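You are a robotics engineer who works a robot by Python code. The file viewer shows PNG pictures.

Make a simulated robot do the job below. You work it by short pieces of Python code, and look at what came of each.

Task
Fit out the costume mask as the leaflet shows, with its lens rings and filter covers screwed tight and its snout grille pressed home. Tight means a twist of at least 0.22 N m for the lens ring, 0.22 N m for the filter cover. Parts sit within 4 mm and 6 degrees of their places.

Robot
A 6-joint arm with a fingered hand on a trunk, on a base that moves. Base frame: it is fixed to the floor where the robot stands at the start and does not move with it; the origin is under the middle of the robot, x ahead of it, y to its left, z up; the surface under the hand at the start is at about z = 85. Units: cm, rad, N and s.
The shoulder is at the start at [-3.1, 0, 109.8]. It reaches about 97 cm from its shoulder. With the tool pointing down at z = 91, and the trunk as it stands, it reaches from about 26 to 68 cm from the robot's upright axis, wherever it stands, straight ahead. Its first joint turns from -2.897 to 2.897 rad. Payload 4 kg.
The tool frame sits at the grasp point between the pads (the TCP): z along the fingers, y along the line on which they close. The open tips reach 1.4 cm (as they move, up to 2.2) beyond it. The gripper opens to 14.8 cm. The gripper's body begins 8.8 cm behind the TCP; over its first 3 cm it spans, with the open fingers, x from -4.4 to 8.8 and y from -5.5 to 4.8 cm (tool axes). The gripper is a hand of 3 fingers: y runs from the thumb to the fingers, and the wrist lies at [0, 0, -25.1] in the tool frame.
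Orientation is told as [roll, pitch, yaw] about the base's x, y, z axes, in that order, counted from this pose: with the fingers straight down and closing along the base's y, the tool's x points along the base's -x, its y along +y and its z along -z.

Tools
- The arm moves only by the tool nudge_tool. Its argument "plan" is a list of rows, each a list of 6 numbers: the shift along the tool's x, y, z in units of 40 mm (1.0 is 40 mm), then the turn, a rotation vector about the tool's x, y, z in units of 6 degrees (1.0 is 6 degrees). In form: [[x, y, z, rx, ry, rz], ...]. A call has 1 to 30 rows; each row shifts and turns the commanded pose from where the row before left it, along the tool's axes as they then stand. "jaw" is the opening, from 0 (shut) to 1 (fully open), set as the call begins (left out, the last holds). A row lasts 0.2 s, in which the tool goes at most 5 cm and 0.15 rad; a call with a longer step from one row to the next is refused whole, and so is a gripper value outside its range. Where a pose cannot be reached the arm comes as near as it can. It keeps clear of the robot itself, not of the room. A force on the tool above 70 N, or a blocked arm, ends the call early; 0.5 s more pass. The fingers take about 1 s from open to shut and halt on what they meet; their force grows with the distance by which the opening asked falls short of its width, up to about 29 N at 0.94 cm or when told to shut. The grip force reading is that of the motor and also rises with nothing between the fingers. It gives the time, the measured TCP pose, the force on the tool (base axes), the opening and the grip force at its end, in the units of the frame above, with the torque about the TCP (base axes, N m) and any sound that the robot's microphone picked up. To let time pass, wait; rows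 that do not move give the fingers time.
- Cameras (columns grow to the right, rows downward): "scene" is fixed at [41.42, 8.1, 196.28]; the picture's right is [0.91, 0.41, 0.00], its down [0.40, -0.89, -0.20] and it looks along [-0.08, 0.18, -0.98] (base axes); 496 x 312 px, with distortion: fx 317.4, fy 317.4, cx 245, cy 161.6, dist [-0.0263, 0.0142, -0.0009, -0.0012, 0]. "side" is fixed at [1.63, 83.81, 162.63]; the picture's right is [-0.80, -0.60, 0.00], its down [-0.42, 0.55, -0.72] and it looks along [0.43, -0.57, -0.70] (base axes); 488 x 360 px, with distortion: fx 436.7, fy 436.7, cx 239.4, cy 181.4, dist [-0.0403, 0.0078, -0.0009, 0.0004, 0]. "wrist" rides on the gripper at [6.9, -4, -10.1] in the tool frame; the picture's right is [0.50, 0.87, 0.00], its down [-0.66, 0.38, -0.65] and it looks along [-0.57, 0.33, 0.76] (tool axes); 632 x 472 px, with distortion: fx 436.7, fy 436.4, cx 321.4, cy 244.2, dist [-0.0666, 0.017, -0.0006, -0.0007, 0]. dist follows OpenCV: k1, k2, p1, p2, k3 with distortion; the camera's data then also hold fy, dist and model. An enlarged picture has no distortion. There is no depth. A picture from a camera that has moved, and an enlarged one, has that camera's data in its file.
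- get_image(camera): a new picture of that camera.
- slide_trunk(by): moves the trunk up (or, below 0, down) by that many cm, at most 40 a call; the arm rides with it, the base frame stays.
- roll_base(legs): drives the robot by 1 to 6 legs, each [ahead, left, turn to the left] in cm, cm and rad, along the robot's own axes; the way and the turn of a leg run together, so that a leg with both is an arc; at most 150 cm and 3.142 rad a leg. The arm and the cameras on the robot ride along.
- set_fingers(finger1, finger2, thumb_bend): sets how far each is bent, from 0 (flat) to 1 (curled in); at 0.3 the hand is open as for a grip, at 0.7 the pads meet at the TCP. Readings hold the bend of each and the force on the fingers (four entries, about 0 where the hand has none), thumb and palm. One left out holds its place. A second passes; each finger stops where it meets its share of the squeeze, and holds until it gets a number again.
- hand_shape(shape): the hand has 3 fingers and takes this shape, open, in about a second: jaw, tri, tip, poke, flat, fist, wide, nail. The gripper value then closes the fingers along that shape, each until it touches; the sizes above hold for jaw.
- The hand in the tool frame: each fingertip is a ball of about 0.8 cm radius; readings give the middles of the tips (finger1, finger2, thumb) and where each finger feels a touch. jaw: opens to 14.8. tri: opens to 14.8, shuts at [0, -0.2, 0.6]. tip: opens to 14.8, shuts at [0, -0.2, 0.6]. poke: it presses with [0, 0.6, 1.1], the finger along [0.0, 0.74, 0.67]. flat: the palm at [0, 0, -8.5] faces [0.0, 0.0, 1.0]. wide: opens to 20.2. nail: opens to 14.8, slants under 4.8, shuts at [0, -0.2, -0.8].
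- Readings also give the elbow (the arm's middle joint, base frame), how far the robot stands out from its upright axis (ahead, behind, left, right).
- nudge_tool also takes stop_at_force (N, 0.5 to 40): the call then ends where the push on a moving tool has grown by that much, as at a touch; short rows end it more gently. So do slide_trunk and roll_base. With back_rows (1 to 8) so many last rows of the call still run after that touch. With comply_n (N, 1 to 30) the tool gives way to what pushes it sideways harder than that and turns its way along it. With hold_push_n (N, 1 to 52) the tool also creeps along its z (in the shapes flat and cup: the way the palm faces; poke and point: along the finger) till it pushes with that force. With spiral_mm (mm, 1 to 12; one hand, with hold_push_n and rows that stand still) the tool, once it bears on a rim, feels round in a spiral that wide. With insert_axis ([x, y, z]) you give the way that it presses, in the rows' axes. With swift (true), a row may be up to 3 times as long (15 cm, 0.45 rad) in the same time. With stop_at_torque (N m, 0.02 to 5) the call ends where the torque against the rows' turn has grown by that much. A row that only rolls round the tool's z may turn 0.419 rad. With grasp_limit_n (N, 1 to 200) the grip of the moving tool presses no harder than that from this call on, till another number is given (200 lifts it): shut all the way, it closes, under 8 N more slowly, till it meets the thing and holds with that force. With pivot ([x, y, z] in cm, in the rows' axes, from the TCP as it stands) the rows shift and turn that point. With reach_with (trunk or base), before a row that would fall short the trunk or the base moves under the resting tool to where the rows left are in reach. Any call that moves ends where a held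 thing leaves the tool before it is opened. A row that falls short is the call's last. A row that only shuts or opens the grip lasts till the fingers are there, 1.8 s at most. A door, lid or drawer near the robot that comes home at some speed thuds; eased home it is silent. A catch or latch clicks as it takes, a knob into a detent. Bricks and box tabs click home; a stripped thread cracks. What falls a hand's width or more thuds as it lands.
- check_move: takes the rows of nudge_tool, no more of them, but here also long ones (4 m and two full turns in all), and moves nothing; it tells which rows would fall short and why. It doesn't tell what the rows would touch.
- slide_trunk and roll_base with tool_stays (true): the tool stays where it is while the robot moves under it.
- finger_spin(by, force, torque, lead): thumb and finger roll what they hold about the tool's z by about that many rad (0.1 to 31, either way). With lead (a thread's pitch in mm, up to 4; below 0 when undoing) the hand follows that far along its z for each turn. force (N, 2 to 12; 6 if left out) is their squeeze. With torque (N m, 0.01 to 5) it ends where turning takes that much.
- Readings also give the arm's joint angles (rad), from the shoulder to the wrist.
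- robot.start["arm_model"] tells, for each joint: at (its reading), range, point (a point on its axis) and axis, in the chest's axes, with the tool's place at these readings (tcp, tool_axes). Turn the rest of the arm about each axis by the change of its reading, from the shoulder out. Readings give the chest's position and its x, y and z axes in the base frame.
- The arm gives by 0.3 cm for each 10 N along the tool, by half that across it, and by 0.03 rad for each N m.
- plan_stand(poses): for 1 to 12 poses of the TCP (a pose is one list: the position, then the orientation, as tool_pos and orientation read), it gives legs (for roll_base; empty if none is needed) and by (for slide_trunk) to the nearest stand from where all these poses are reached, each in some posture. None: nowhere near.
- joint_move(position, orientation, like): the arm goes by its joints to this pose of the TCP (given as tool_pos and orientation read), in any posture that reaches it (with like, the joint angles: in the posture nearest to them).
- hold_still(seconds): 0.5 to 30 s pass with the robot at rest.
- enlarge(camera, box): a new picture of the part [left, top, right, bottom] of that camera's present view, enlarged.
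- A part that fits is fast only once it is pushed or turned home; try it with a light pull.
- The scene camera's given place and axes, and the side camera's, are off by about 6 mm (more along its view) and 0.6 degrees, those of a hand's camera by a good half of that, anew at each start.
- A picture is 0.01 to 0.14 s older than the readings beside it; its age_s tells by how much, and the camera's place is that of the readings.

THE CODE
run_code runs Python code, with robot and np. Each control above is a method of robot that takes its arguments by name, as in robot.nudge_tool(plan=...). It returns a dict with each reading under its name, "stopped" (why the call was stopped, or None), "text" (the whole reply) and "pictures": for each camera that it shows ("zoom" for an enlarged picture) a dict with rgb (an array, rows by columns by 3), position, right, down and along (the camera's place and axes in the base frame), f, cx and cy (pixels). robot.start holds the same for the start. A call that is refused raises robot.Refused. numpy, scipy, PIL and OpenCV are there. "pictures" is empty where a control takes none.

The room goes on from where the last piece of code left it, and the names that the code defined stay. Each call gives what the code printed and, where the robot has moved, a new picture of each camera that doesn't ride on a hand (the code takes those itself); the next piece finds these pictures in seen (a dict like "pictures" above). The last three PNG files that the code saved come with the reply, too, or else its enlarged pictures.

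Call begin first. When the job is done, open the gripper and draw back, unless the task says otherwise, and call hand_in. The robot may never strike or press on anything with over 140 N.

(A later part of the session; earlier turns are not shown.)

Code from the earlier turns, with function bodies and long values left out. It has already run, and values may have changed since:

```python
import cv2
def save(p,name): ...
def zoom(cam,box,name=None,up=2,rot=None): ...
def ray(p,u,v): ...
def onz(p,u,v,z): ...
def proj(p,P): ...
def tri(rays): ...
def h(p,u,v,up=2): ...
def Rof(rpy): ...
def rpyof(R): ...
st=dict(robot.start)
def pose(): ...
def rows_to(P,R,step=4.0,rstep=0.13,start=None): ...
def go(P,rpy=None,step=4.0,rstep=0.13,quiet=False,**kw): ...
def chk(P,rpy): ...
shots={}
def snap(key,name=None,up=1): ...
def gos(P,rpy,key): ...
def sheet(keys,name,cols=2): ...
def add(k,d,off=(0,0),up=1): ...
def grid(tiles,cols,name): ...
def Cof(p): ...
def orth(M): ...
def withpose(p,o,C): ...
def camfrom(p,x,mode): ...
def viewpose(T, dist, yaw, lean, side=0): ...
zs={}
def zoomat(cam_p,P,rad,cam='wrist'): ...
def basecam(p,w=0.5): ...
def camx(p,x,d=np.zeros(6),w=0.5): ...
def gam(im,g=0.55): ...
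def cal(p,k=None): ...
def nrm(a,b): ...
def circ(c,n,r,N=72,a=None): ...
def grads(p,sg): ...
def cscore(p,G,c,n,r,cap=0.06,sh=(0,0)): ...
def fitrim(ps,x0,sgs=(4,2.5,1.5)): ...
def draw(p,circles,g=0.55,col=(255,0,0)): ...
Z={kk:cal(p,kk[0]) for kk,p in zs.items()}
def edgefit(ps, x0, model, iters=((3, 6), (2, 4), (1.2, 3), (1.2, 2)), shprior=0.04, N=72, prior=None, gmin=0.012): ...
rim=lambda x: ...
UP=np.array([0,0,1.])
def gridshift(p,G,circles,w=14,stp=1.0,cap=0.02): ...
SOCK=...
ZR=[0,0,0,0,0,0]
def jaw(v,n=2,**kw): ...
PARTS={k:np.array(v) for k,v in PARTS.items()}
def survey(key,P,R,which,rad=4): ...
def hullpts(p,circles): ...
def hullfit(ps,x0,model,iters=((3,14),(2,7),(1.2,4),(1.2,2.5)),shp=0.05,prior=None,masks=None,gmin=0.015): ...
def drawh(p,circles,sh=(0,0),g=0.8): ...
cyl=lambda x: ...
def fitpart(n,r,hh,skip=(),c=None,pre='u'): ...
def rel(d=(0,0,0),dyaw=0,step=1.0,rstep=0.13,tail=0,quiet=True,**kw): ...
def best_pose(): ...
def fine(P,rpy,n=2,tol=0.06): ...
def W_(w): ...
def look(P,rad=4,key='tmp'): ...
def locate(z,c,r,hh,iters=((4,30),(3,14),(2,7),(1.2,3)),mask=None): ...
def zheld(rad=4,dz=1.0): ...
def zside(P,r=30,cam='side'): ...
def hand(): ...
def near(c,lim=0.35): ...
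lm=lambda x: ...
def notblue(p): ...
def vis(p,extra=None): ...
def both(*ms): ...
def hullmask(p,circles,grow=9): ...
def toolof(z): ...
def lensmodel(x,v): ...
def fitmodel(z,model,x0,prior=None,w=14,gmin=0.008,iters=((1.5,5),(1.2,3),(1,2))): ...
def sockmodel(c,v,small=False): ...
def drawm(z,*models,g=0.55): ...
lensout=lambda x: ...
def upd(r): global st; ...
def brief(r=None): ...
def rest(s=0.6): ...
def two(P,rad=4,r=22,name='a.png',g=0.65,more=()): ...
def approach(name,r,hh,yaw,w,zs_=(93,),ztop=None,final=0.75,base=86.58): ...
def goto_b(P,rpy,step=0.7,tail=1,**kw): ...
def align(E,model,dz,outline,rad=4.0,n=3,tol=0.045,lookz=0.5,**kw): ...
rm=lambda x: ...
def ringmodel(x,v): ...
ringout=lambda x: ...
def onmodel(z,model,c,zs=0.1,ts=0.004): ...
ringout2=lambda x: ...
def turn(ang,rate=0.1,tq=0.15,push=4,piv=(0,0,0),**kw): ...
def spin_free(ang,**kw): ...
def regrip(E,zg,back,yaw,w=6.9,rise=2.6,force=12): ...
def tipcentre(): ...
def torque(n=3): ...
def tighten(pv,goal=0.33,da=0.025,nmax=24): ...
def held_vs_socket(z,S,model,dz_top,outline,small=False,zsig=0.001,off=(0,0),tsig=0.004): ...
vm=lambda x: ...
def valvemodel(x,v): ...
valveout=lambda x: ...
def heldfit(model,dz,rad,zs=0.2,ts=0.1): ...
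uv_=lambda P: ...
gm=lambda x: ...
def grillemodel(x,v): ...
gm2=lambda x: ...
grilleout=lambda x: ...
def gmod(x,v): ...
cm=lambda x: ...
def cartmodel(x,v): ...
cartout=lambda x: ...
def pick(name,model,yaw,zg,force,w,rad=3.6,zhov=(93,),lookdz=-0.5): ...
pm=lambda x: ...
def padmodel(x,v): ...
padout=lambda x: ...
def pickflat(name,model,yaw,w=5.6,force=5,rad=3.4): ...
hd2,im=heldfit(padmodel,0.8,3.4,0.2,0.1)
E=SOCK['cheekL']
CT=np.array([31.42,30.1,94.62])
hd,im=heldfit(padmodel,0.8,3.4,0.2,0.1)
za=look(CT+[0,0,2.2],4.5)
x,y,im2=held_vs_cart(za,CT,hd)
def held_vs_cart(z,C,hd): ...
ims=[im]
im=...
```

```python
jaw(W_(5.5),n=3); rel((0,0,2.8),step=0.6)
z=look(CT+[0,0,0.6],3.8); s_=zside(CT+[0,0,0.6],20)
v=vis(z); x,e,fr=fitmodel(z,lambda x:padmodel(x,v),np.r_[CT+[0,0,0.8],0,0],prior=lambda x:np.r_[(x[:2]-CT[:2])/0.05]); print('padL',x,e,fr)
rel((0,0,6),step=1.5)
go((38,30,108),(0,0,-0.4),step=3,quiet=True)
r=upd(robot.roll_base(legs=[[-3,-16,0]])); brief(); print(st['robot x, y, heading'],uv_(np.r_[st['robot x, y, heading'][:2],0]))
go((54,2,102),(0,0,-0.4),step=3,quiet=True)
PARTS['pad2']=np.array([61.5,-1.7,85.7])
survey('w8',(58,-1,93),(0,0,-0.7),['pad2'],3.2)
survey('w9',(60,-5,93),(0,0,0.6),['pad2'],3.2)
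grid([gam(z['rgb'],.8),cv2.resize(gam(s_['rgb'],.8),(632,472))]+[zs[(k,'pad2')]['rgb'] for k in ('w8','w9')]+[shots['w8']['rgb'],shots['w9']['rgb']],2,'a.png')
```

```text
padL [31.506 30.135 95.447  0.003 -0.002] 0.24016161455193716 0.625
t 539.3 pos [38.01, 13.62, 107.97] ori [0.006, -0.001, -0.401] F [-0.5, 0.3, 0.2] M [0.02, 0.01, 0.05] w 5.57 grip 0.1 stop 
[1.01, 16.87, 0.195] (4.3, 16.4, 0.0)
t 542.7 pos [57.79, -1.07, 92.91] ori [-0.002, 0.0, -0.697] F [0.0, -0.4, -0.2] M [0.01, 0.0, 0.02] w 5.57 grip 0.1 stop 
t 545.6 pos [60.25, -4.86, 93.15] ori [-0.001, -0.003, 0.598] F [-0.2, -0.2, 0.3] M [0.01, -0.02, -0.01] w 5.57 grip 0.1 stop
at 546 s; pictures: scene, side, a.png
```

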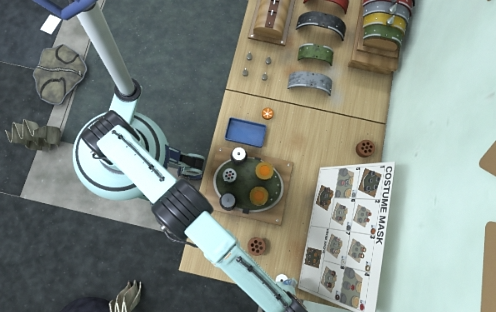

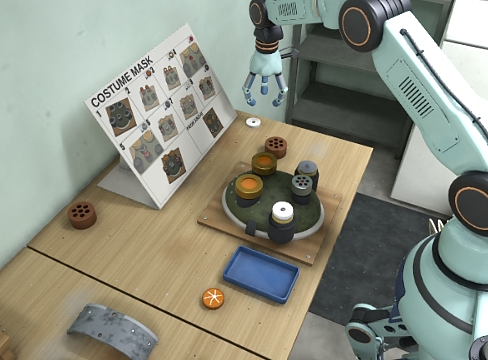

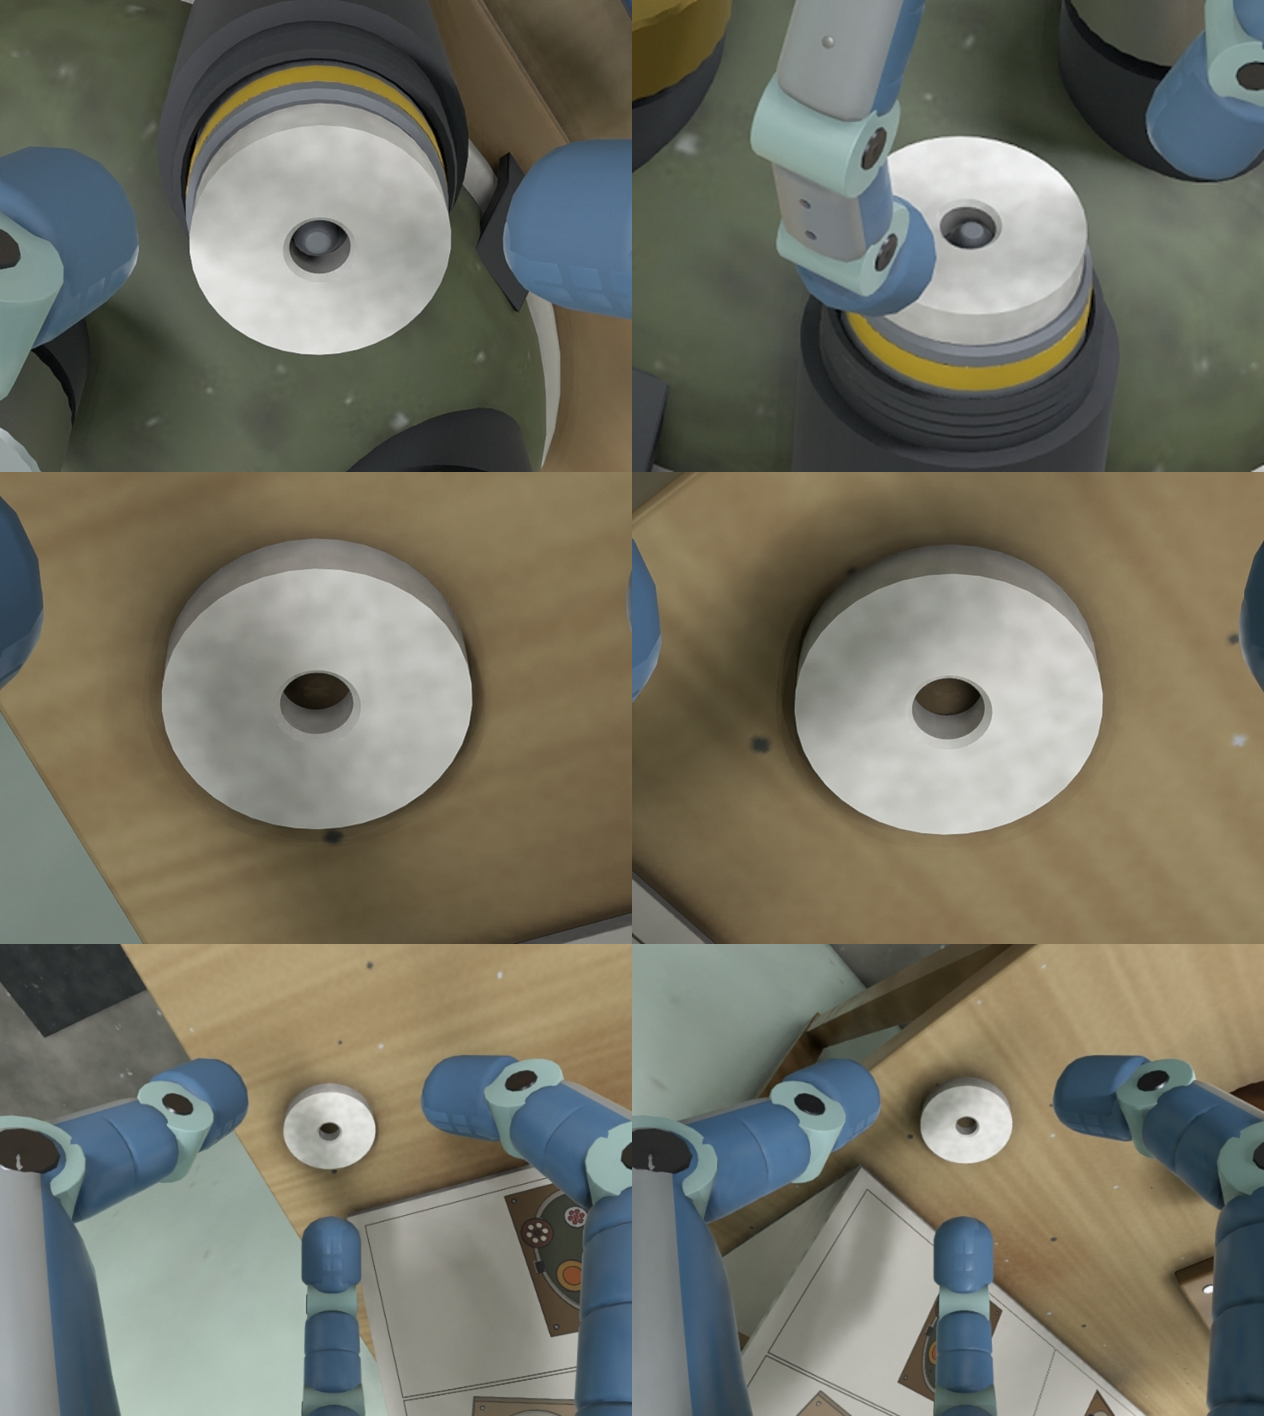

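```python
xs=[onmodel(Z[(k,'pad2')],padmodel,np.array([61.5,-1.7,85.7]),0.001)[:2] for k in ('w8','w9')]; print(xs)
PARTS['pad2']=np.r_[(xs[0][0][:2]+xs[1][0][:2])/2,85.7]
ims=pickflat('pad2',padmodel,0.72)
hd,im=heldfit(padmodel,0.8,3.4,0.2,0.1); print(tipcentre())
rest(2); hd2,im=heldfit(padmodel,0.8,3.4,0.2,0.1)
grid(ims+[im],2,'a.png')
assert abs(hd2[2]-hd[2])<0.08 and hd2[2]<0.95 and st['width']>3.4
```

```text
[(array([61.466, -1.686, 85.7  ,  0.002,  0.   ]), 0.24267716618409865), (array([61.504, -1.639, 85.7  ,  0.   ,  0.001]), 0.2301734210235596)]
[61.394 -1.628 85.7    0.     0.   ] 0.2442681072021164 5.67
t 551.1 pos [61.42, -1.75, 86.47] ori [-0.005, 0.0, 0.723] F [0.2, -0.3, 0.7] M [-0.01, 0.03, 0.0] w 5.68 grip 0.0 stop stopped in row 7: the force on the tool changed by as much as was asked; the commanded pos
w 5.68 grip 0.0 tips [[3.04, 1.89, 0.51], [-3.17, 1.82, 0.64], [0.04, -3.65, 0.61]] ff [0.2, 0.2, 0.1, 0.0, 0.0, 0.1] touch None
[61.46  -1.689 85.7    0.     0.003] 0.24243426991194367 [61.458 -1.728 86.508]
t 553.6 pos [61.4, -1.73, 86.43] ori [-0.006, 0.0, 0.723] F [0.4, 0.4, 1.6] M [0.0, 0.03, 0.03] w 3.73 grip 5.4 stop 
w 3.73 grip 5.4 tips [[2.26, 1.3, 0.58], [-2.3, 1.26, 0.57], [-0.04, -2.62, 0.66]] ff [4.7, 4.9, 0.0, 0.0, 4.2, 0.0] touch [[1.85, 1.07, 0.79], [-1.78, 1.0, 0.81], [0.0, -1.99, 0.71]]
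w 3.73 grip 4.9 tips [[2.26, 1.3, 0.58], [-2.3, 1.26, 0.57], [-0.04, -2.62, 0.66]] ff [3.8, 3.9, 0.1, 0.1, 3.4, 0.0] touch [[1.68, 0.97, 0.64], [-1.85, 0.97, 0.74], [0.0, -1.99, 0.72]]
held [0.014 0.012 0.824] tilt [ 0.009 -0.006] e 0.21
[-0.008 -0.004]
rest pos [61.38, -1.69, 87.57] meanF [-0.04, -0.15, 0.16] M [-0.01, 0.01, -0.05]
held [0.014 0.012 0.825] tilt [ 0.008 -0.006] e 0.21
at 557 s; pictures: scene, side, a.png
```

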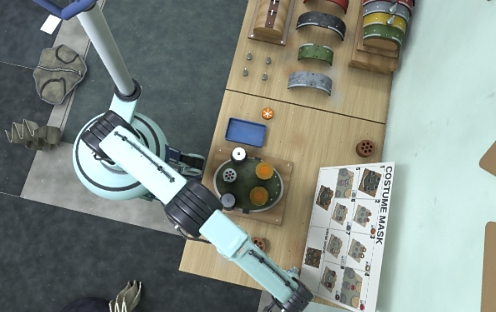

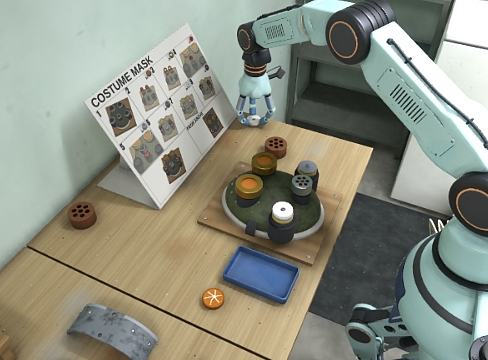

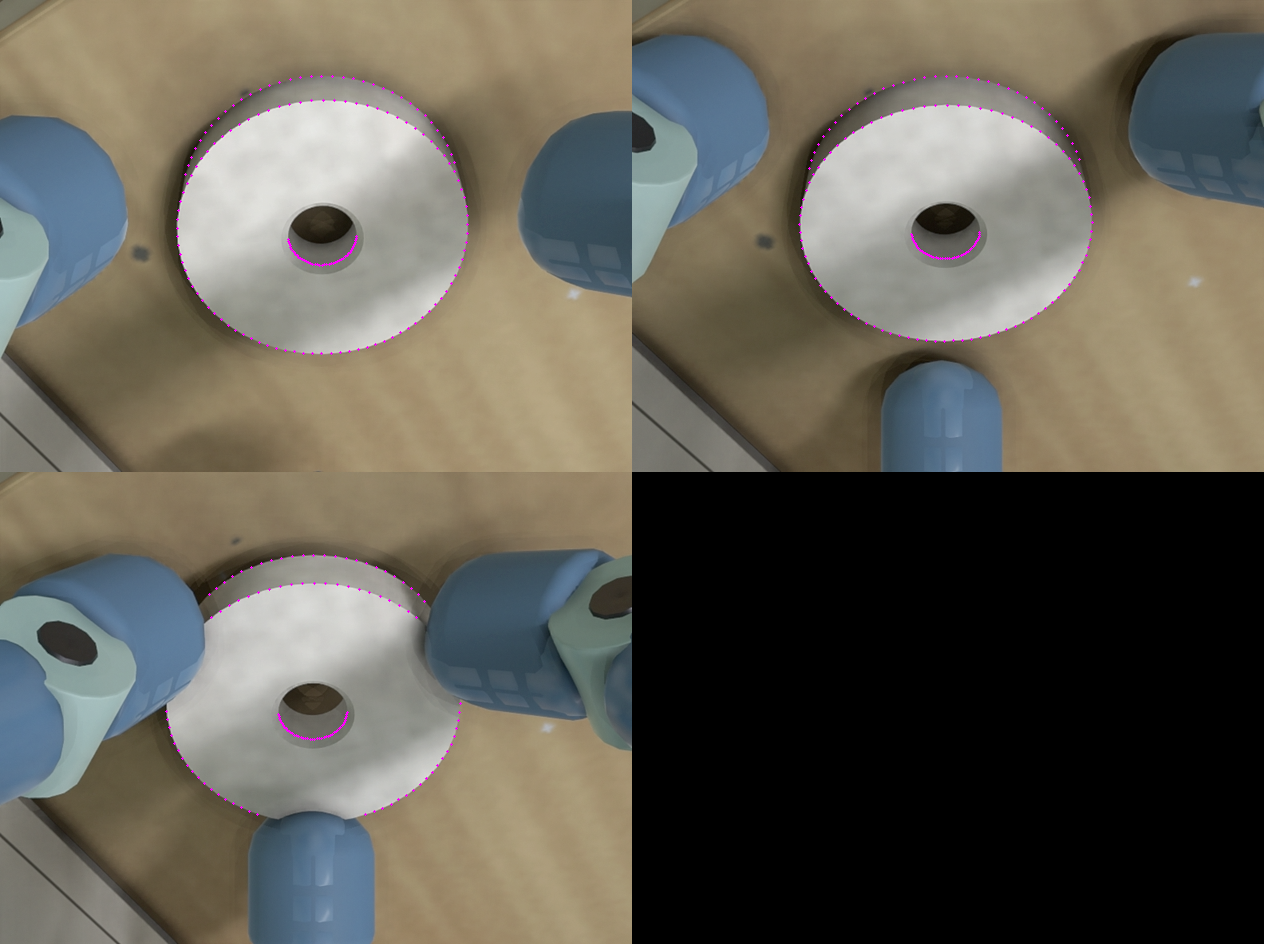

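```python
go((59,2,93),step=1.2,quiet=True)
go((52,7,101),step=1.5,quiet=True)
E=SOCK['cheekR']; CT=np.array([34.48,14.78,94.66])
go((E[0],E[1],101),(0,0,0.35),step=1.5,rstep=0.1,quiet=True); hand()
hd,im=heldfit(padmodel,0.82,3.4,0.2,0.1)
za=look(CT+[0,0,2.2],4.5); x,y,im=held_vs_cart(za,CT,hd); ims=[im]
d=(y-x[:3])[:2]; assert np.linalg.norm(d)<0.5
rel((d[0],d[1],-2.5),step=0.7,tail=1)
rel((0,0,97.3-best_pose()[0][2]),step=0.4,tail=1)
for i in range(3):
    z=look(CT+[0,0,0.8],3.5); x,y,im=held_vs_cart(z,CT,hd); ims.append(im); d=(y-x[:3])[:2]
    assert np.linalg.norm(d)<0.5
    if np.linalg.norm(d)<0.06 or i==2: break
    rel((d[0]*.8,d[1]*.8,0),tail=1)
assert np.linalg.norm(d)<0.13
rel((d[0]*.5,d[1]*.5,-1.3),step=0.08,stop_at_force=2.5,quiet=False); rest(); hand()
z=two(CT+[0,0,0.6],rad=3.5,r=20,g=0.8,more=ims[:1]+ims[-1:])
```

```text
w 3.79 grip 5.1 tips [[2.25, 1.31, 0.54], [-2.3, 1.26, 0.57], [0.0, -2.59, 0.47]] ff [3.2, 3.4, 0.0, 0.0, 3.7, 0.0] touch [[1.63, 0.95, 0.73], [-1.8, 0.98, 0.69], [-0.03, -2.06, 0.72]]
held [ 0.015 -0.004  0.835] tilt [ 0.003 -0.015] e 0.23
held [ 34.388  14.567 100.177   0.002  -0.014] tool [ 0.016 -0.005  0.835] e 0.24 | cart vs map [0.08  0.015 0.   ] e 0.35 0.33 | move [0.172 0.227]
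held [34.57  14.819 96.522  0.003 -0.01 ] tool [0.016 0.013 0.835] e 0.23 | cart vs map [-0.013 -0.015  0.   ] e 0.20 0.25 | move [-0.103 -0.053]
held [34.452 14.826 96.637  0.002 -0.01 ] tool [0.017 0.015 0.835] e 0.25 | cart vs map [-0.037  0.055  0.   ] e 0.28 0.25 | move [-0.009  0.009]
t 569.9 pos [34.55, 14.73, 96.42] ori [0.0, -0.003, 0.35] F [0.5, 0.8, 2.1] M [-0.01, 0.0, 0.02] w 3.82 grip 5.0 stop stopped in row 17: the force on the tool changed by as much as was asked; the commanded po
rest pos [34.54, 14.86, 96.38] meanF [-0.3, 0.03, 1.81] M [0.0, 0.01, 0.0]
w 3.79 grip 4.9 tips [[2.22, 1.31, 0.64], [-2.3, 1.26, 0.57], [0.0, -2.59, 0.47]] ff [3.8, 3.9, 0.1, 0.0, 3.9, 0.0] touch [[1.74, 1.03, 0.66], [-1.79, 1.0, 0.75], [-0.02, -1.95, 0.69]]
at 571 s; pictures: scene, side, a.png
```

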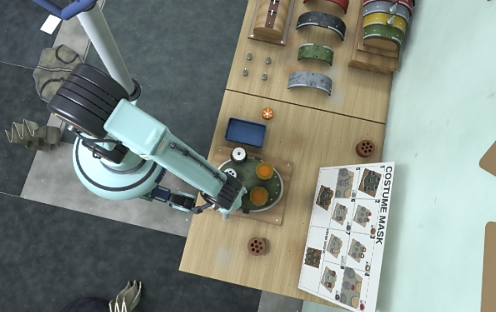

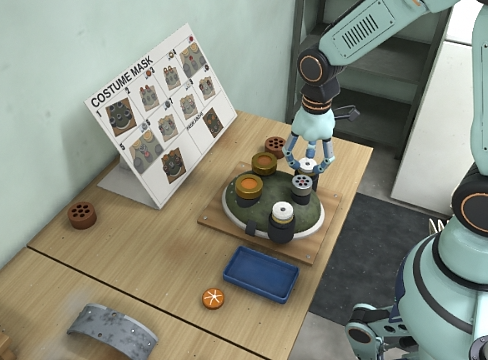

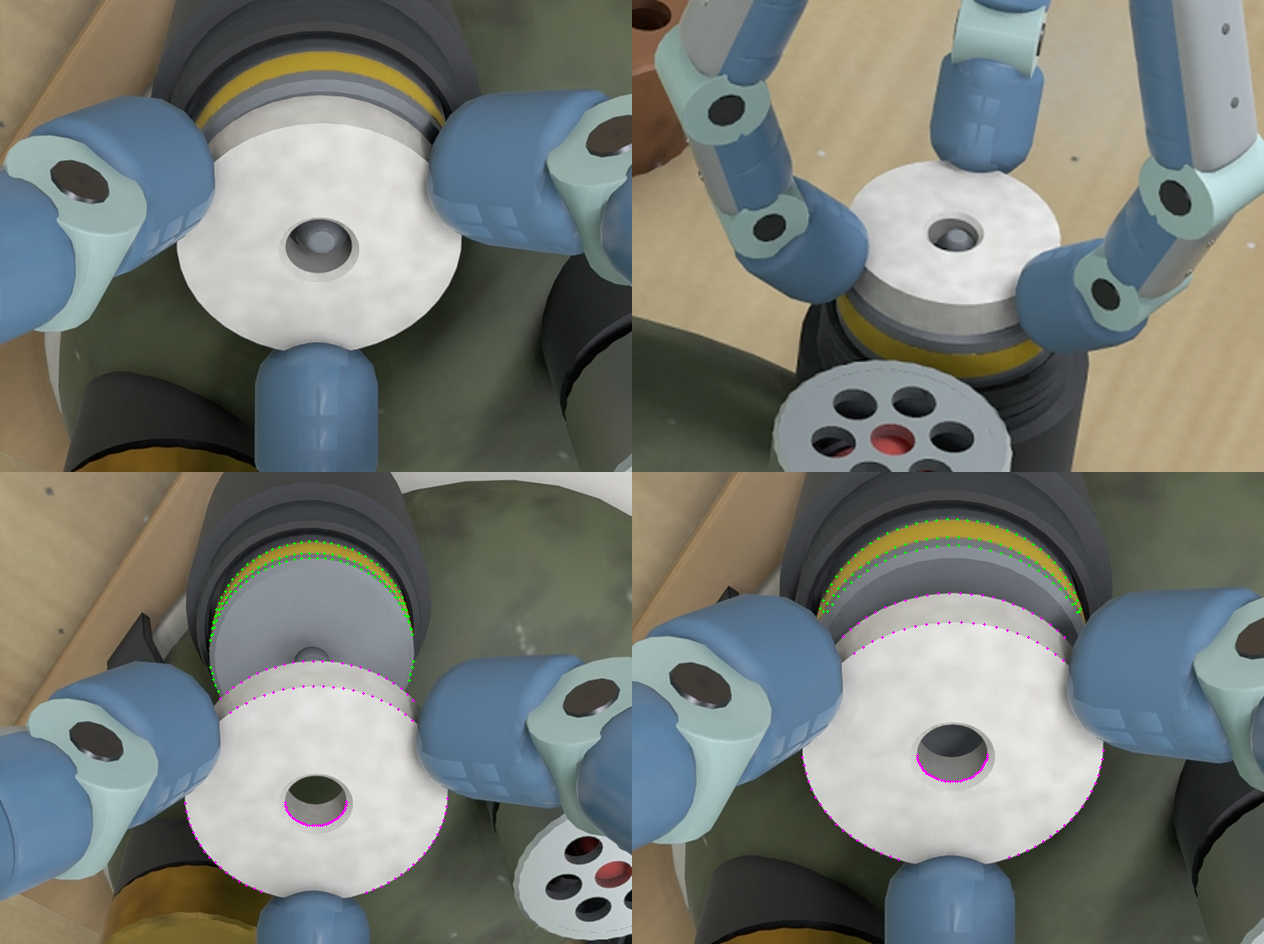

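```python
jaw(W_(5.5),n=3); rel((0,0,2.8),step=0.6)
z=look(CT+[0,0,0.6],3.8)
v=vis(z); x,e,fr=fitmodel(z,lambda x:padmodel(x,v),np.r_[CT+[0,0,0.8],0,0],prior=lambda x:np.r_[(x[:2]-CT[:2])/0.05]); print('padR',x,e,fr)
rel((0,0,4),step=1.5)
def covermodel(x,v):
    n=nrm(*x[3:5]); c=np.array(x[:3])
    return [(c,n,0.578,both(v,near(c,0.1))),(c-n*0.1,n,2.99,both(v,near(c,-0.1))),(c-n*0.1,n,2.99,both(v,near(c,0.3))),(c-n*3.15,n,2.99,both(v,near(c,0.3)))]
coverout=lambda x:[(x[:3],UP,3.0),(x[:3]-[0,0,3.15],UP,3.0)]
go((47,6,103),(0,0,0.9),step=2.5,quiet=True,jaw=W_(7.4))
PARTS['coverR']=np.array([49.2,5.1,88.1])
ims=pick('coverR',covermodel,0.9,88.1,12,7.4,rad=4.8,zhov=(95,),lookdz=-0.9)
hd,im=heldfit(covermodel,0.0,5,0.1,0.03); print(tipcentre())
grid([z['rgb']]+ims+[im],2,'a.png')
```

```text
padR [34.61  14.809 95.452 -0.002  0.002] 0.24769606678749478 0.6296296296296297
[49.185  5.075 88.1   -0.001  0.002] 0.4671998511978291 7.34
[49.113  5.209 88.1   -0.001  0.004] 0.5348904846052043 [49.133  5.099 88.265]
t 583.2 pos [49.1, 5.1, 88.01] ori [-0.003, 0.003, 0.899] F [-0.1, 0.4, 0.1] M [0.01, -0.01, 0.0] w 5.35 grip 12.2 stop 
w 5.35 grip 12.2 tips [[3.02, 1.85, 0.53], [-3.02, 1.78, 0.67], [-0.07, -3.31, 0.65]] ff [10.6, 10.8, 0.0, 0.0, 11.4, 0.0] touch [[2.51, 1.58, 0.48], [-2.57, 1.5, 0.63], [-0.01, -2.73, 0.61]]
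w 5.35 grip 11.6 tips [[3.02, 1.85, 0.53], [-3.02, 1.78, 0.67], [-0.07, -3.31, 0.65]] ff [10.7, 10.8, 0.1, 0.0, 11.3, 0.1] touch [[2.52, 1.52, 0.46], [-2.68, 1.53, 0.66], [0.08, -2.72, 0.55]]
held [ 0.025  0.184 -0.226] tilt [-0.005  0.004] e 0.47
[0.02  0.142]
at 584 s; pictures: scene, side, a.png
```

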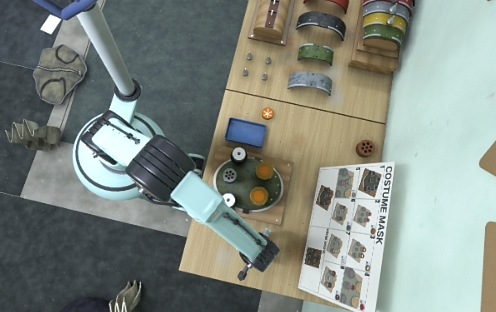

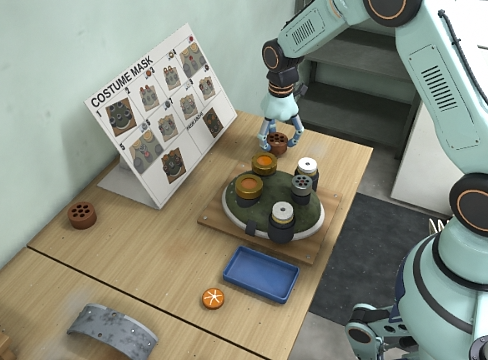

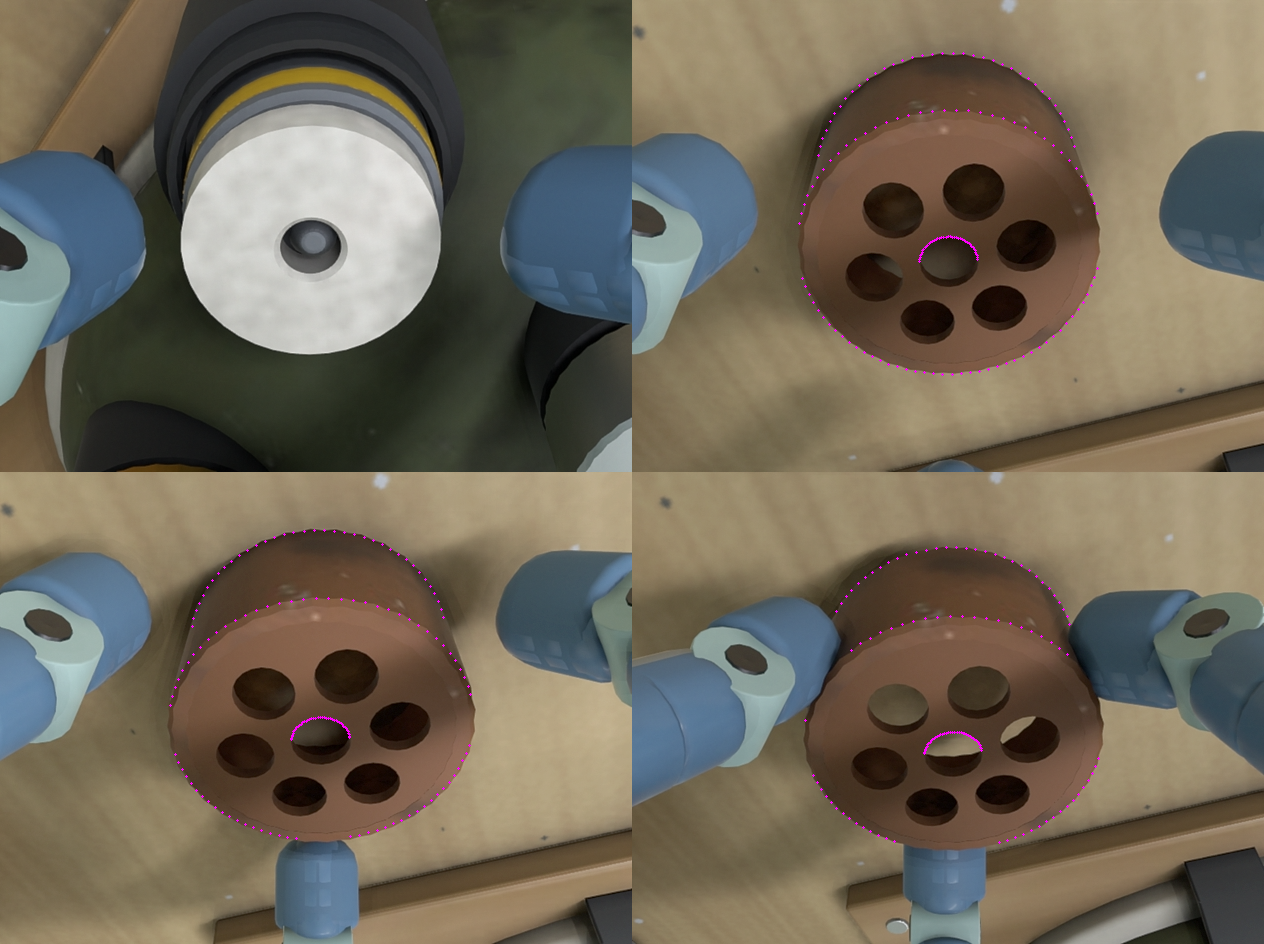

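```python
hd=np.array([0.0,0.18,-0.18])
go((49,5.1,102),step=2,quiet=True)
E=SOCK['cheekR']=np.array([34.48,14.72,93.5])
go((E[0],E[1],102),(0,0,0.9),step=2,quiet=True); hand()
coverout2=lambda x:coverout(x)+[(E+[0,0,1.95],UP,2.15),(E+[0,0,0.1],UP,2.15)]
za=look(E+[0,0,3.2],5.8); x,y,im1=held_vs_socket(za,E,covermodel,hd[2],coverout2,off=hd[:2])
d=(y-x[:3])[:2]; assert np.linalg.norm(d)<0.5
rel((d[0],d[1],-3.1),step=0.7,tail=1)
z=look(E+[0,0,2.4],5.3); x,y,im2=held_vs_socket(z,E,covermodel,hd[2],coverout2,off=hd[:2])
d=(y-x[:3])[:2]; assert np.linalg.norm(d)<0.3
rel((d[0],d[1],0),tail=1)
rel((0,0,97.2-best_pose()[0][2]),step=0.25,stop_at_force=3.5)
d,ims=align(E,covermodel,hd[2],coverout2,rad=5.0,lookz=1.7,off=hd[:2],tol=0.06)
grid([im1,im2]+ims[-1:]+[cv2.resize(gam(zside(E+[0,0,2],22)['rgb'],.7),(632,472))],2,'a.png'); brief()
```

```text
w 5.35 grip 11.6 tips [[3.02, 1.85, 0.53], [-3.02, 1.78, 0.67], [-0.07, -3.31, 0.65]] ff [10.7, 10.8, 0.0, 0.1, 11.1, 0.0] touch [[2.55, 1.52, 0.64], [-2.57, 1.48, 0.62], [0.01, -2.77, 0.63]]
held [ 34.364  14.997 101.855  -0.003   0.006] tool [-0.004  0.2   -0.18 ] e 0.53 | socket vs map [ 0.04 -0.04  0.  ] e 0.55 0.29 | move [ 0.156 -0.317]
held [34.525 14.571 98.874  0.001  0.013] tool [-0.001  0.211 -0.18 ] e 0.53 | socket vs map [ 0.053 -0.023  0.   ] e 0.62 0.18 | move [0.008 0.126]
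held [34.473 14.545 97.438  0.003  0.003] tool [ 0.008  0.164 -0.18 ] e 0.41 | socket vs map [-0.034 -0.11  -0.   ] e 0.33 0.10 | move [-0.027  0.065]
held [34.471 14.542 97.428  0.004  0.005] tool [ 0.01   0.162 -0.18 ] e 0.47 | socket vs map [-0.028 -0.096 -0.   ] e 0.19 0.09 | move [-0.019  0.082]
held [34.432 14.747 97.425  0.003  0.007] tool [ 0.01   0.162 -0.18 ] e 0.47 | socket vs map [-0.022  0.014 -0.   ] e 0.31 0.11 | move [ 0.025 -0.013]
t 593.0 pos [34.56, 14.74, 97.32] ori [0.0, 0.007, 0.899] F [0.3, -0.4, -0.7] M [-0.01, 0.01, -0.05] w 5.21 grip 12.4 stop
at 593 s; pictures: scene, side, a.png
```

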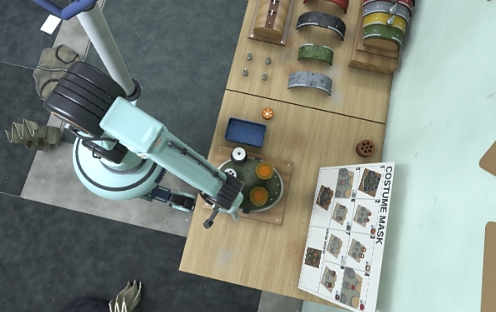

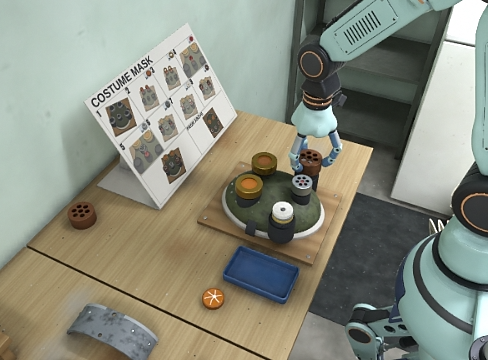

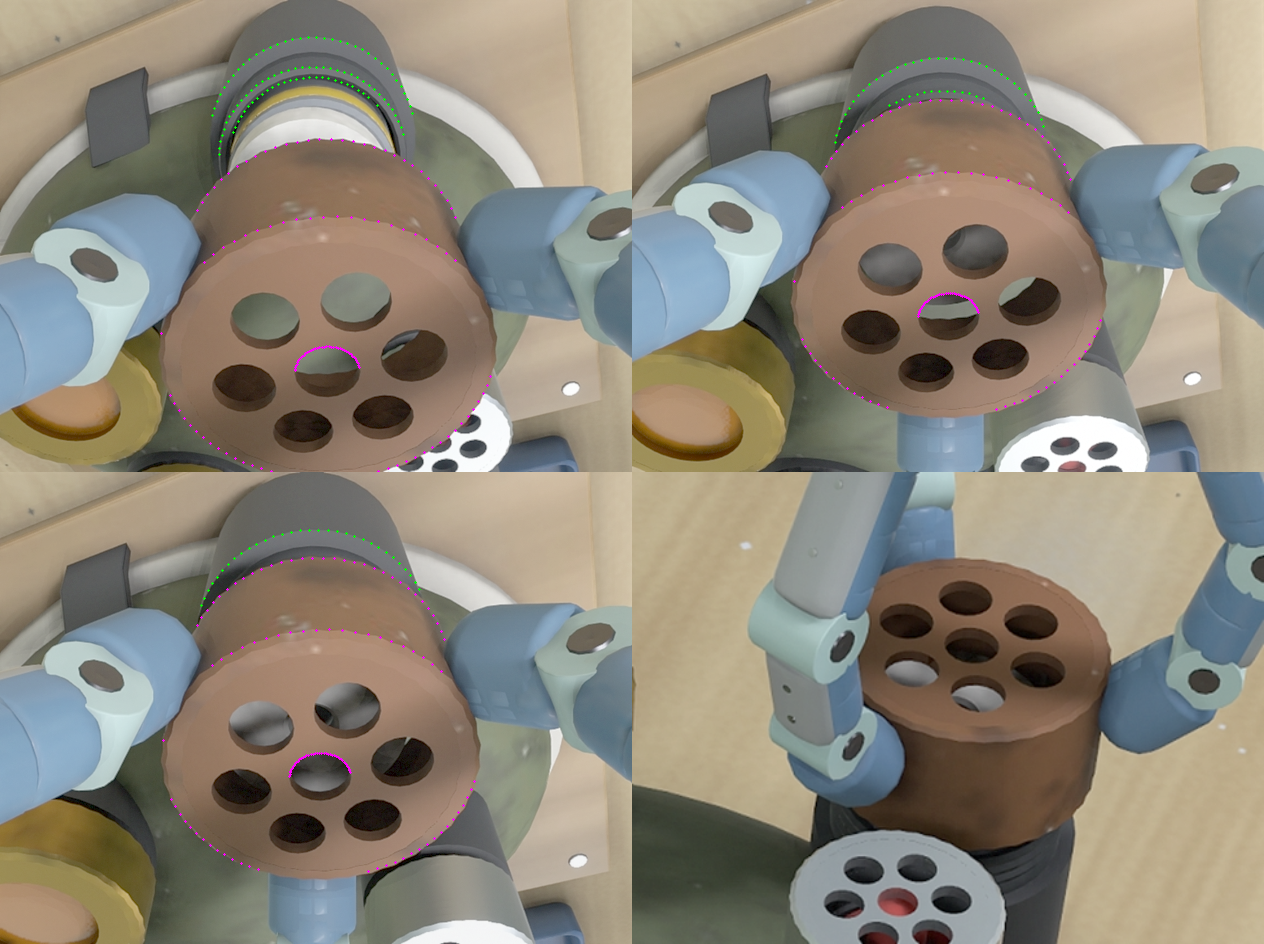

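```python
rel((0.01,0,-1.7),step=0.1,stop_at_force=3.5,quiet=False); rest(); hand()
z0=look(E+[0,0,1.5],5); s0=zside(E+[0,0,2],22)
print('cover top',st['tool_pos'][2]+0.18)
assert st['tool_pos'][2]<96.4
pv=np.array([0.01,0.16]); tot=0
tot+=turn(1.09,rate=0.08,push=3,tq=0.13,piv=(pv[0],pv[1],0)); rest()
z=two(E+[0,0,1.5],rad=5,more=[gam(z0['rgb'],.65),cv2.resize(gam(s0['rgb'],.65),(632,472))])
```

```text
t 596.5 pos [34.62, 14.65, 96.05] ori [-0.001, 0.005, 0.897] F [0.3, 0.0, -2.4] M [0.02, -0.07, -0.01] w 5.2 grip 11.5 stop stopped in row 15: the force on the tool changed by as much as was asked; the commanded po
rest pos [34.62, 14.65, 96.05] meanF [-0.39, 0.17, -2.6] M [0.04, -0.03, 0.02]
w 5.2 grip 12.3 tips [[3.1, 1.8, 0.66], [-3.02, 1.78, 0.67], [0.02, -3.27, 0.54]] ff [10.4, 11.3, 0.1, 0.0, 10.1, 0.0] touch [[2.47, 1.5, 0.59], [-2.58, 1.5, 0.6], [0.0, -2.84, 0.64]]
cover top 96.23
turned 1.09 yaw [-0.007, 0.001, -0.19] pos [34.59, 14.52, 95.9] F [-0.2, 0.6, 3.4] M [-0.02, 0.01, -0.01] ff [11.3, 11.8, 0.1, 0.0, 10.5, 0.1] 
rest pos [34.58, 14.52, 95.9] meanF [0.34, 0.47, 2.73] M [0.01, -0.01, 0.04]
at 601 s; pictures: scene, side, a.png
```

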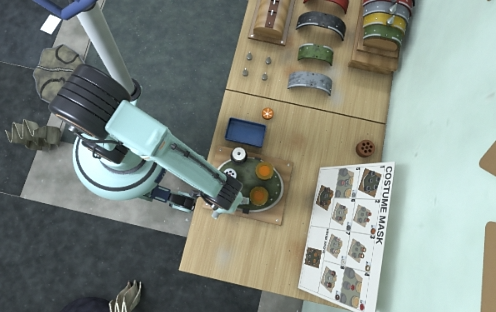

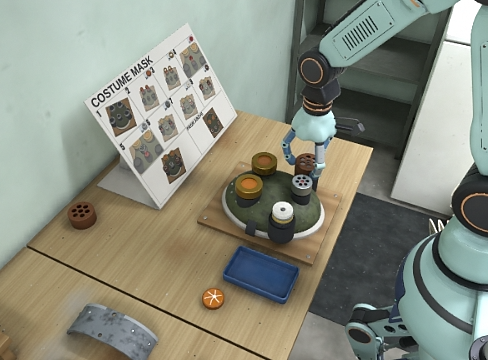

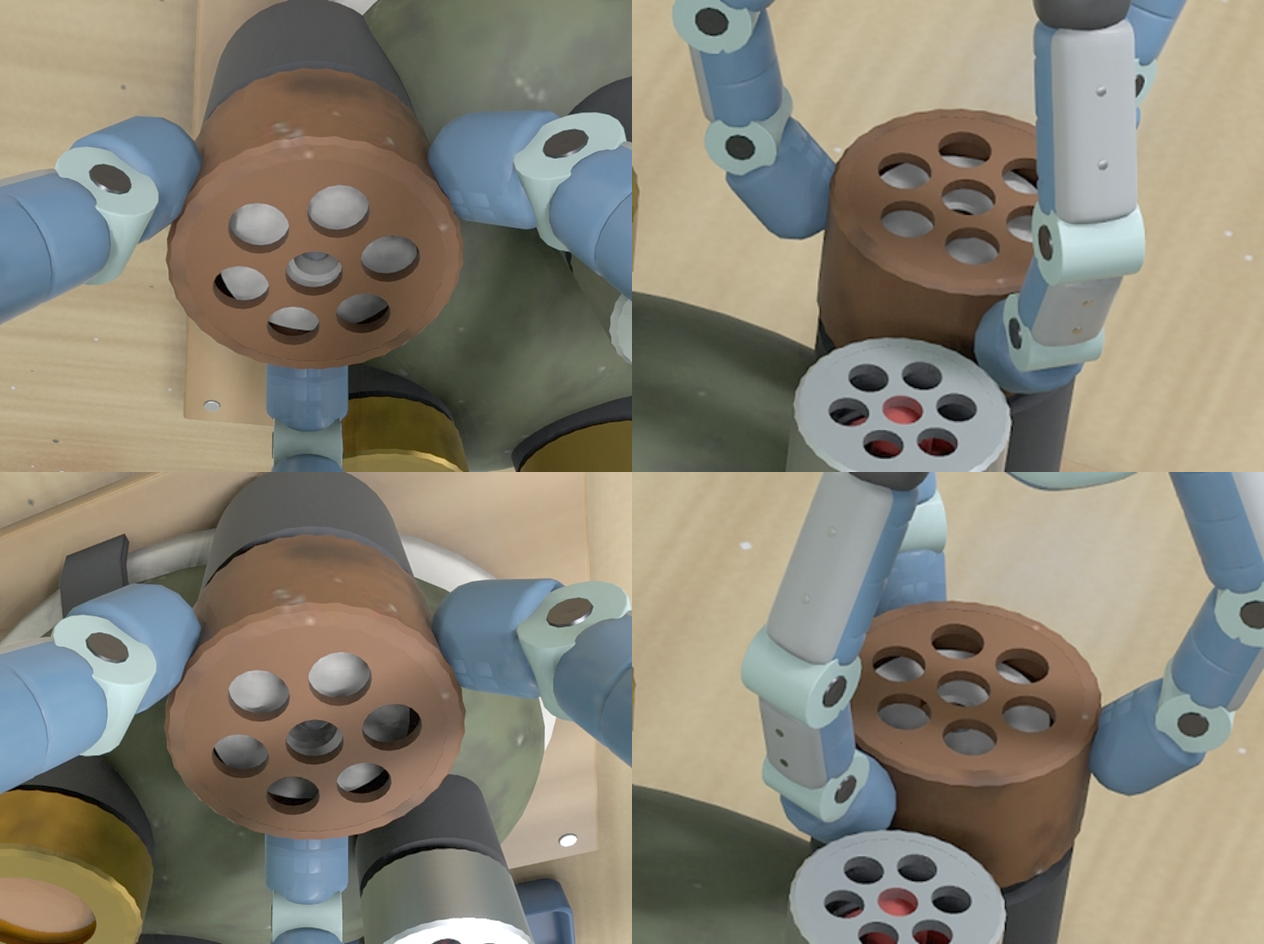

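```python
def stroke(C,yaw0,zg,ang=1.09,rate=0.08):
    global pv
    jaw(W_(6.5),n=3)
    r=goto_b([C[0],C[1],zg],(0,0,yaw0),step=0.5)
    if r['stopped'] or np.linalg.norm(st['force'])>3 or max(st['finger forces'])>0.8: brief(); hand(); raise Exception('touch on the way back')
    upd(robot.nudge_tool(plan=[ZR]*4,jaw=0.0,grasp_limit_n=12)); pv=tipcentre()
    print(' grip: pos',st['tool_pos'],'w',st['width'],'pv',pv,'F',st['force'])
    return turn(ang,rate=rate,push=3,tq=0.12,piv=(pv[0],pv[1],0))
CC=np.array([34.5,14.69])
for i in range(6):
    tot+=stroke(CC,0.9,96.2-0.048*tot)
    if st['stopped'] or np.hypot(*st['force'][:2])>5 or st['moment'][2]>0.13: break
print(tot); rest(); hand()
z=two(E+[0,0,1.5],rad=5)
```

```text
grip: pos [34.52, 14.75, 95.93] w 5.34 pv [0.016 0.112] F [1.5, -1.6, -0.1]
turned 1.09 yaw [0.003, -0.002, -0.189] pos [34.51, 14.73, 95.92] F [0.5, -0.5, 3.0] M [-0.01, -0.01, 0.02] ff [10.2, 11.0, 0.0, 0.0, 11.7, 0.0] 
 grip: pos [34.44, 14.83, 96.11] w 5.52 pv [-0.058 -0.092] F [0.5, 1.2, -0.1]
turned 1.08 yaw [-0.003, 0.003, -0.188] pos [34.51, 14.83, 96.13] F [1.2, -2.1, 3.5] M [0.01, 0.02, 0.03] ff [10.0, 10.8, 0.0, 0.0, 10.7, 0.1] 
 grip: pos [34.57, 14.8, 96.04] w 5.54 pv [ 0.059 -0.071] F [-0.6, 0.0, 0.4]
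turned 1.09 yaw [0.001, -0.001, -0.191] pos [34.57, 14.74, 95.87] F [-0.8, 2.2, 3.5] M [0.03, 0.03, 0.05] ff [10.9, 10.2, 0.0, 0.1, 9.1, 0.0] 
 grip: pos [34.56, 14.64, 95.99] w 5.27 pv [0.011 0.017] F [1.8, -1.3, 0.4]
turned 1.09 yaw [0.001, 0.002, -0.186] pos [34.55, 14.74, 95.92] F [0.1, -0.9, 2.8] M [-0.05, -0.02, 0.01] ff [11.0, 11.2, 0.0, 0.1, 13.2, 0.0] 
 grip: pos [34.51, 14.69, 95.89] w 5.44 pv [0.061 0.1  ] F [0.0, 0.1, 1.0]
turned 1.08 yaw [0.001, -0.004, -0.188] pos [34.48, 14.64, 95.84] F [2.3, 1.4, 3.3] M [0.05, -0.02, 0.05] ff [10.9, 11.8, 0.1, 0.1, 9.7, 0.0] 
 grip: pos [34.48, 14.58, 95.84] w 5.44 pv [-0.133  0.113] F [0.1, 0.1, 0.3]
turned 1.08 yaw [-0.002, 0.002, -0.19] pos [34.35, 14.63, 95.66] F [0.2, 0.0, 1.9] M [0.03, 0.01, 0.04] ff [10.2, 11.1, 0.0, 0.1, 10.2, 0.0] 
7.605
rest pos [34.35, 14.63, 95.66] meanF [0.97, 0.21, 3.26] M [0.0, -0.01, 0.03]
w 5.41 grip 12.1 tips [[2.9, 1.69, 0.52], [-3.17, 1.88, 0.65], [-0.05, -3.4, 0.57]] ff [10.3, 11.0, 0.0, 0.0, 10.3, 0.0] touch [[2.5, 1.35, 0.56], [-2.65, 1.62, 0.62], [-0.14, -2.82, 0.59]]
at 652 s; pictures: scene, side, a.png
```

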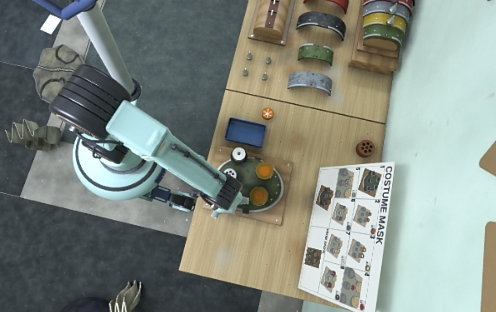

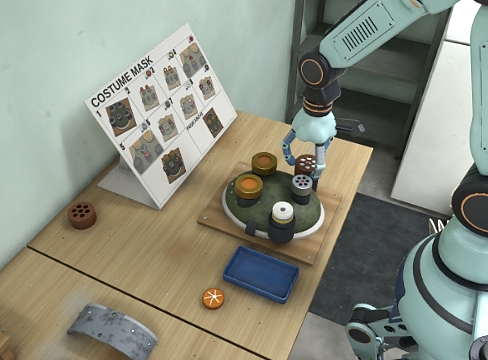

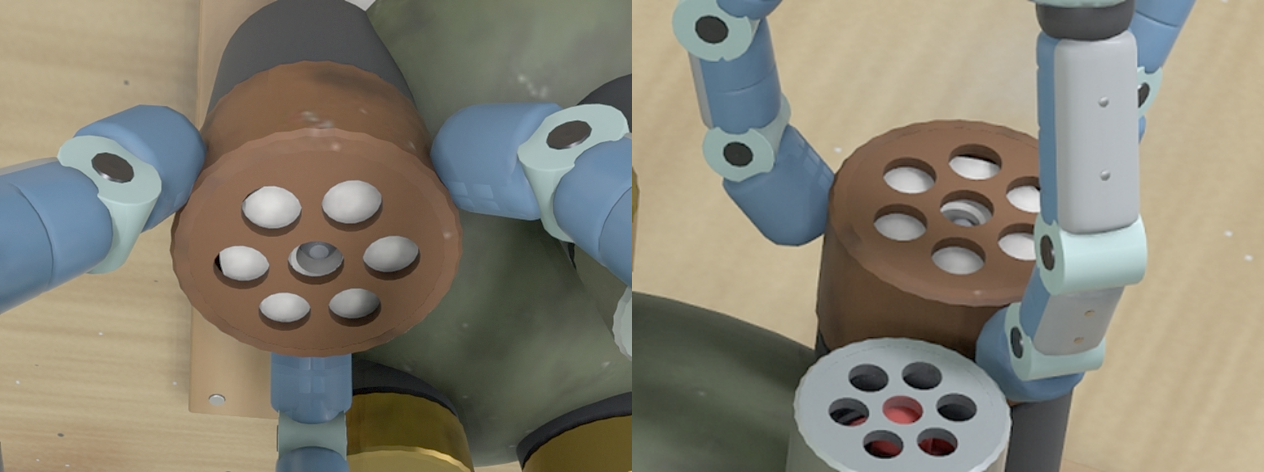

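```python
for ang,rate in [(0.75,0.08),(0.7,0.06),(0.8,0.04)]:
    tot+=stroke(CC,0.88,96.2-0.048*tot,ang,rate)
    if st['stopped'] or np.hypot(*st['force'][:2])>5 or st['moment'][2]>0.13: break
print(tot); print(torque()); hand()
z=two(E+[0,0,1.5],rad=5)
```

```text
grip: pos [34.51, 14.71, 95.73] w 5.56 pv [-0.016  0.039] F [0.0, 0.2, -0.2]
turned 0.75 yaw [-0.003, 0.004, 0.133] pos [34.46, 14.66, 95.6] F [-0.3, -0.2, 3.1] M [0.02, 0.03, 0.01] ff [10.4, 10.1, 0.1, 0.0, 10.2, 0.0] 
 grip: pos [34.5, 14.83, 95.77] w 5.48 pv [ 0.067 -0.068] F [0.6, 0.2, -0.2]
turned 0.69 yaw [-0.003, -0.004, 0.185] pos [34.63, 14.9, 95.64] F [0.7, -0.7, 3.0] M [-0.07, 0.06, 0.08] ff [11.5, 9.7, 0.0, 0.0, 11.1, 0.0] 
 grip: pos [34.4, 14.78, 95.74] w 5.41 pv [ 0.059 -0.074] F [-0.1, -0.2, 0.1]
turned 0.08 yaw [-0.001, -0.005, 0.797] pos [34.42, 14.81, 95.73] F [0.5, 0.2, 1.6] M [-0.03, -0.02, 0.07] ff [10.8, 10.0, 0.1, 0.0, 10.2, 0.0] stopped in row 3: the torque grew by the amount asked; the commanded pose is now the measured one
9.131000000000002
[0.07 0.14 0.11 0.13]
w 5.42 grip 12.3 tips [[2.97, 1.7, 0.56], [-2.89, 1.69, 0.54], [0.01, -3.49, 0.59]] ff [10.9, 10.2, 0.0, 0.0, 10.0, 0.1] touch [[2.51, 1.47, 0.63], [-2.36, 1.56, 0.4], [-0.01, -3.01, 0.55]]
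at 674 s; pictures: scene, side, a.png
```

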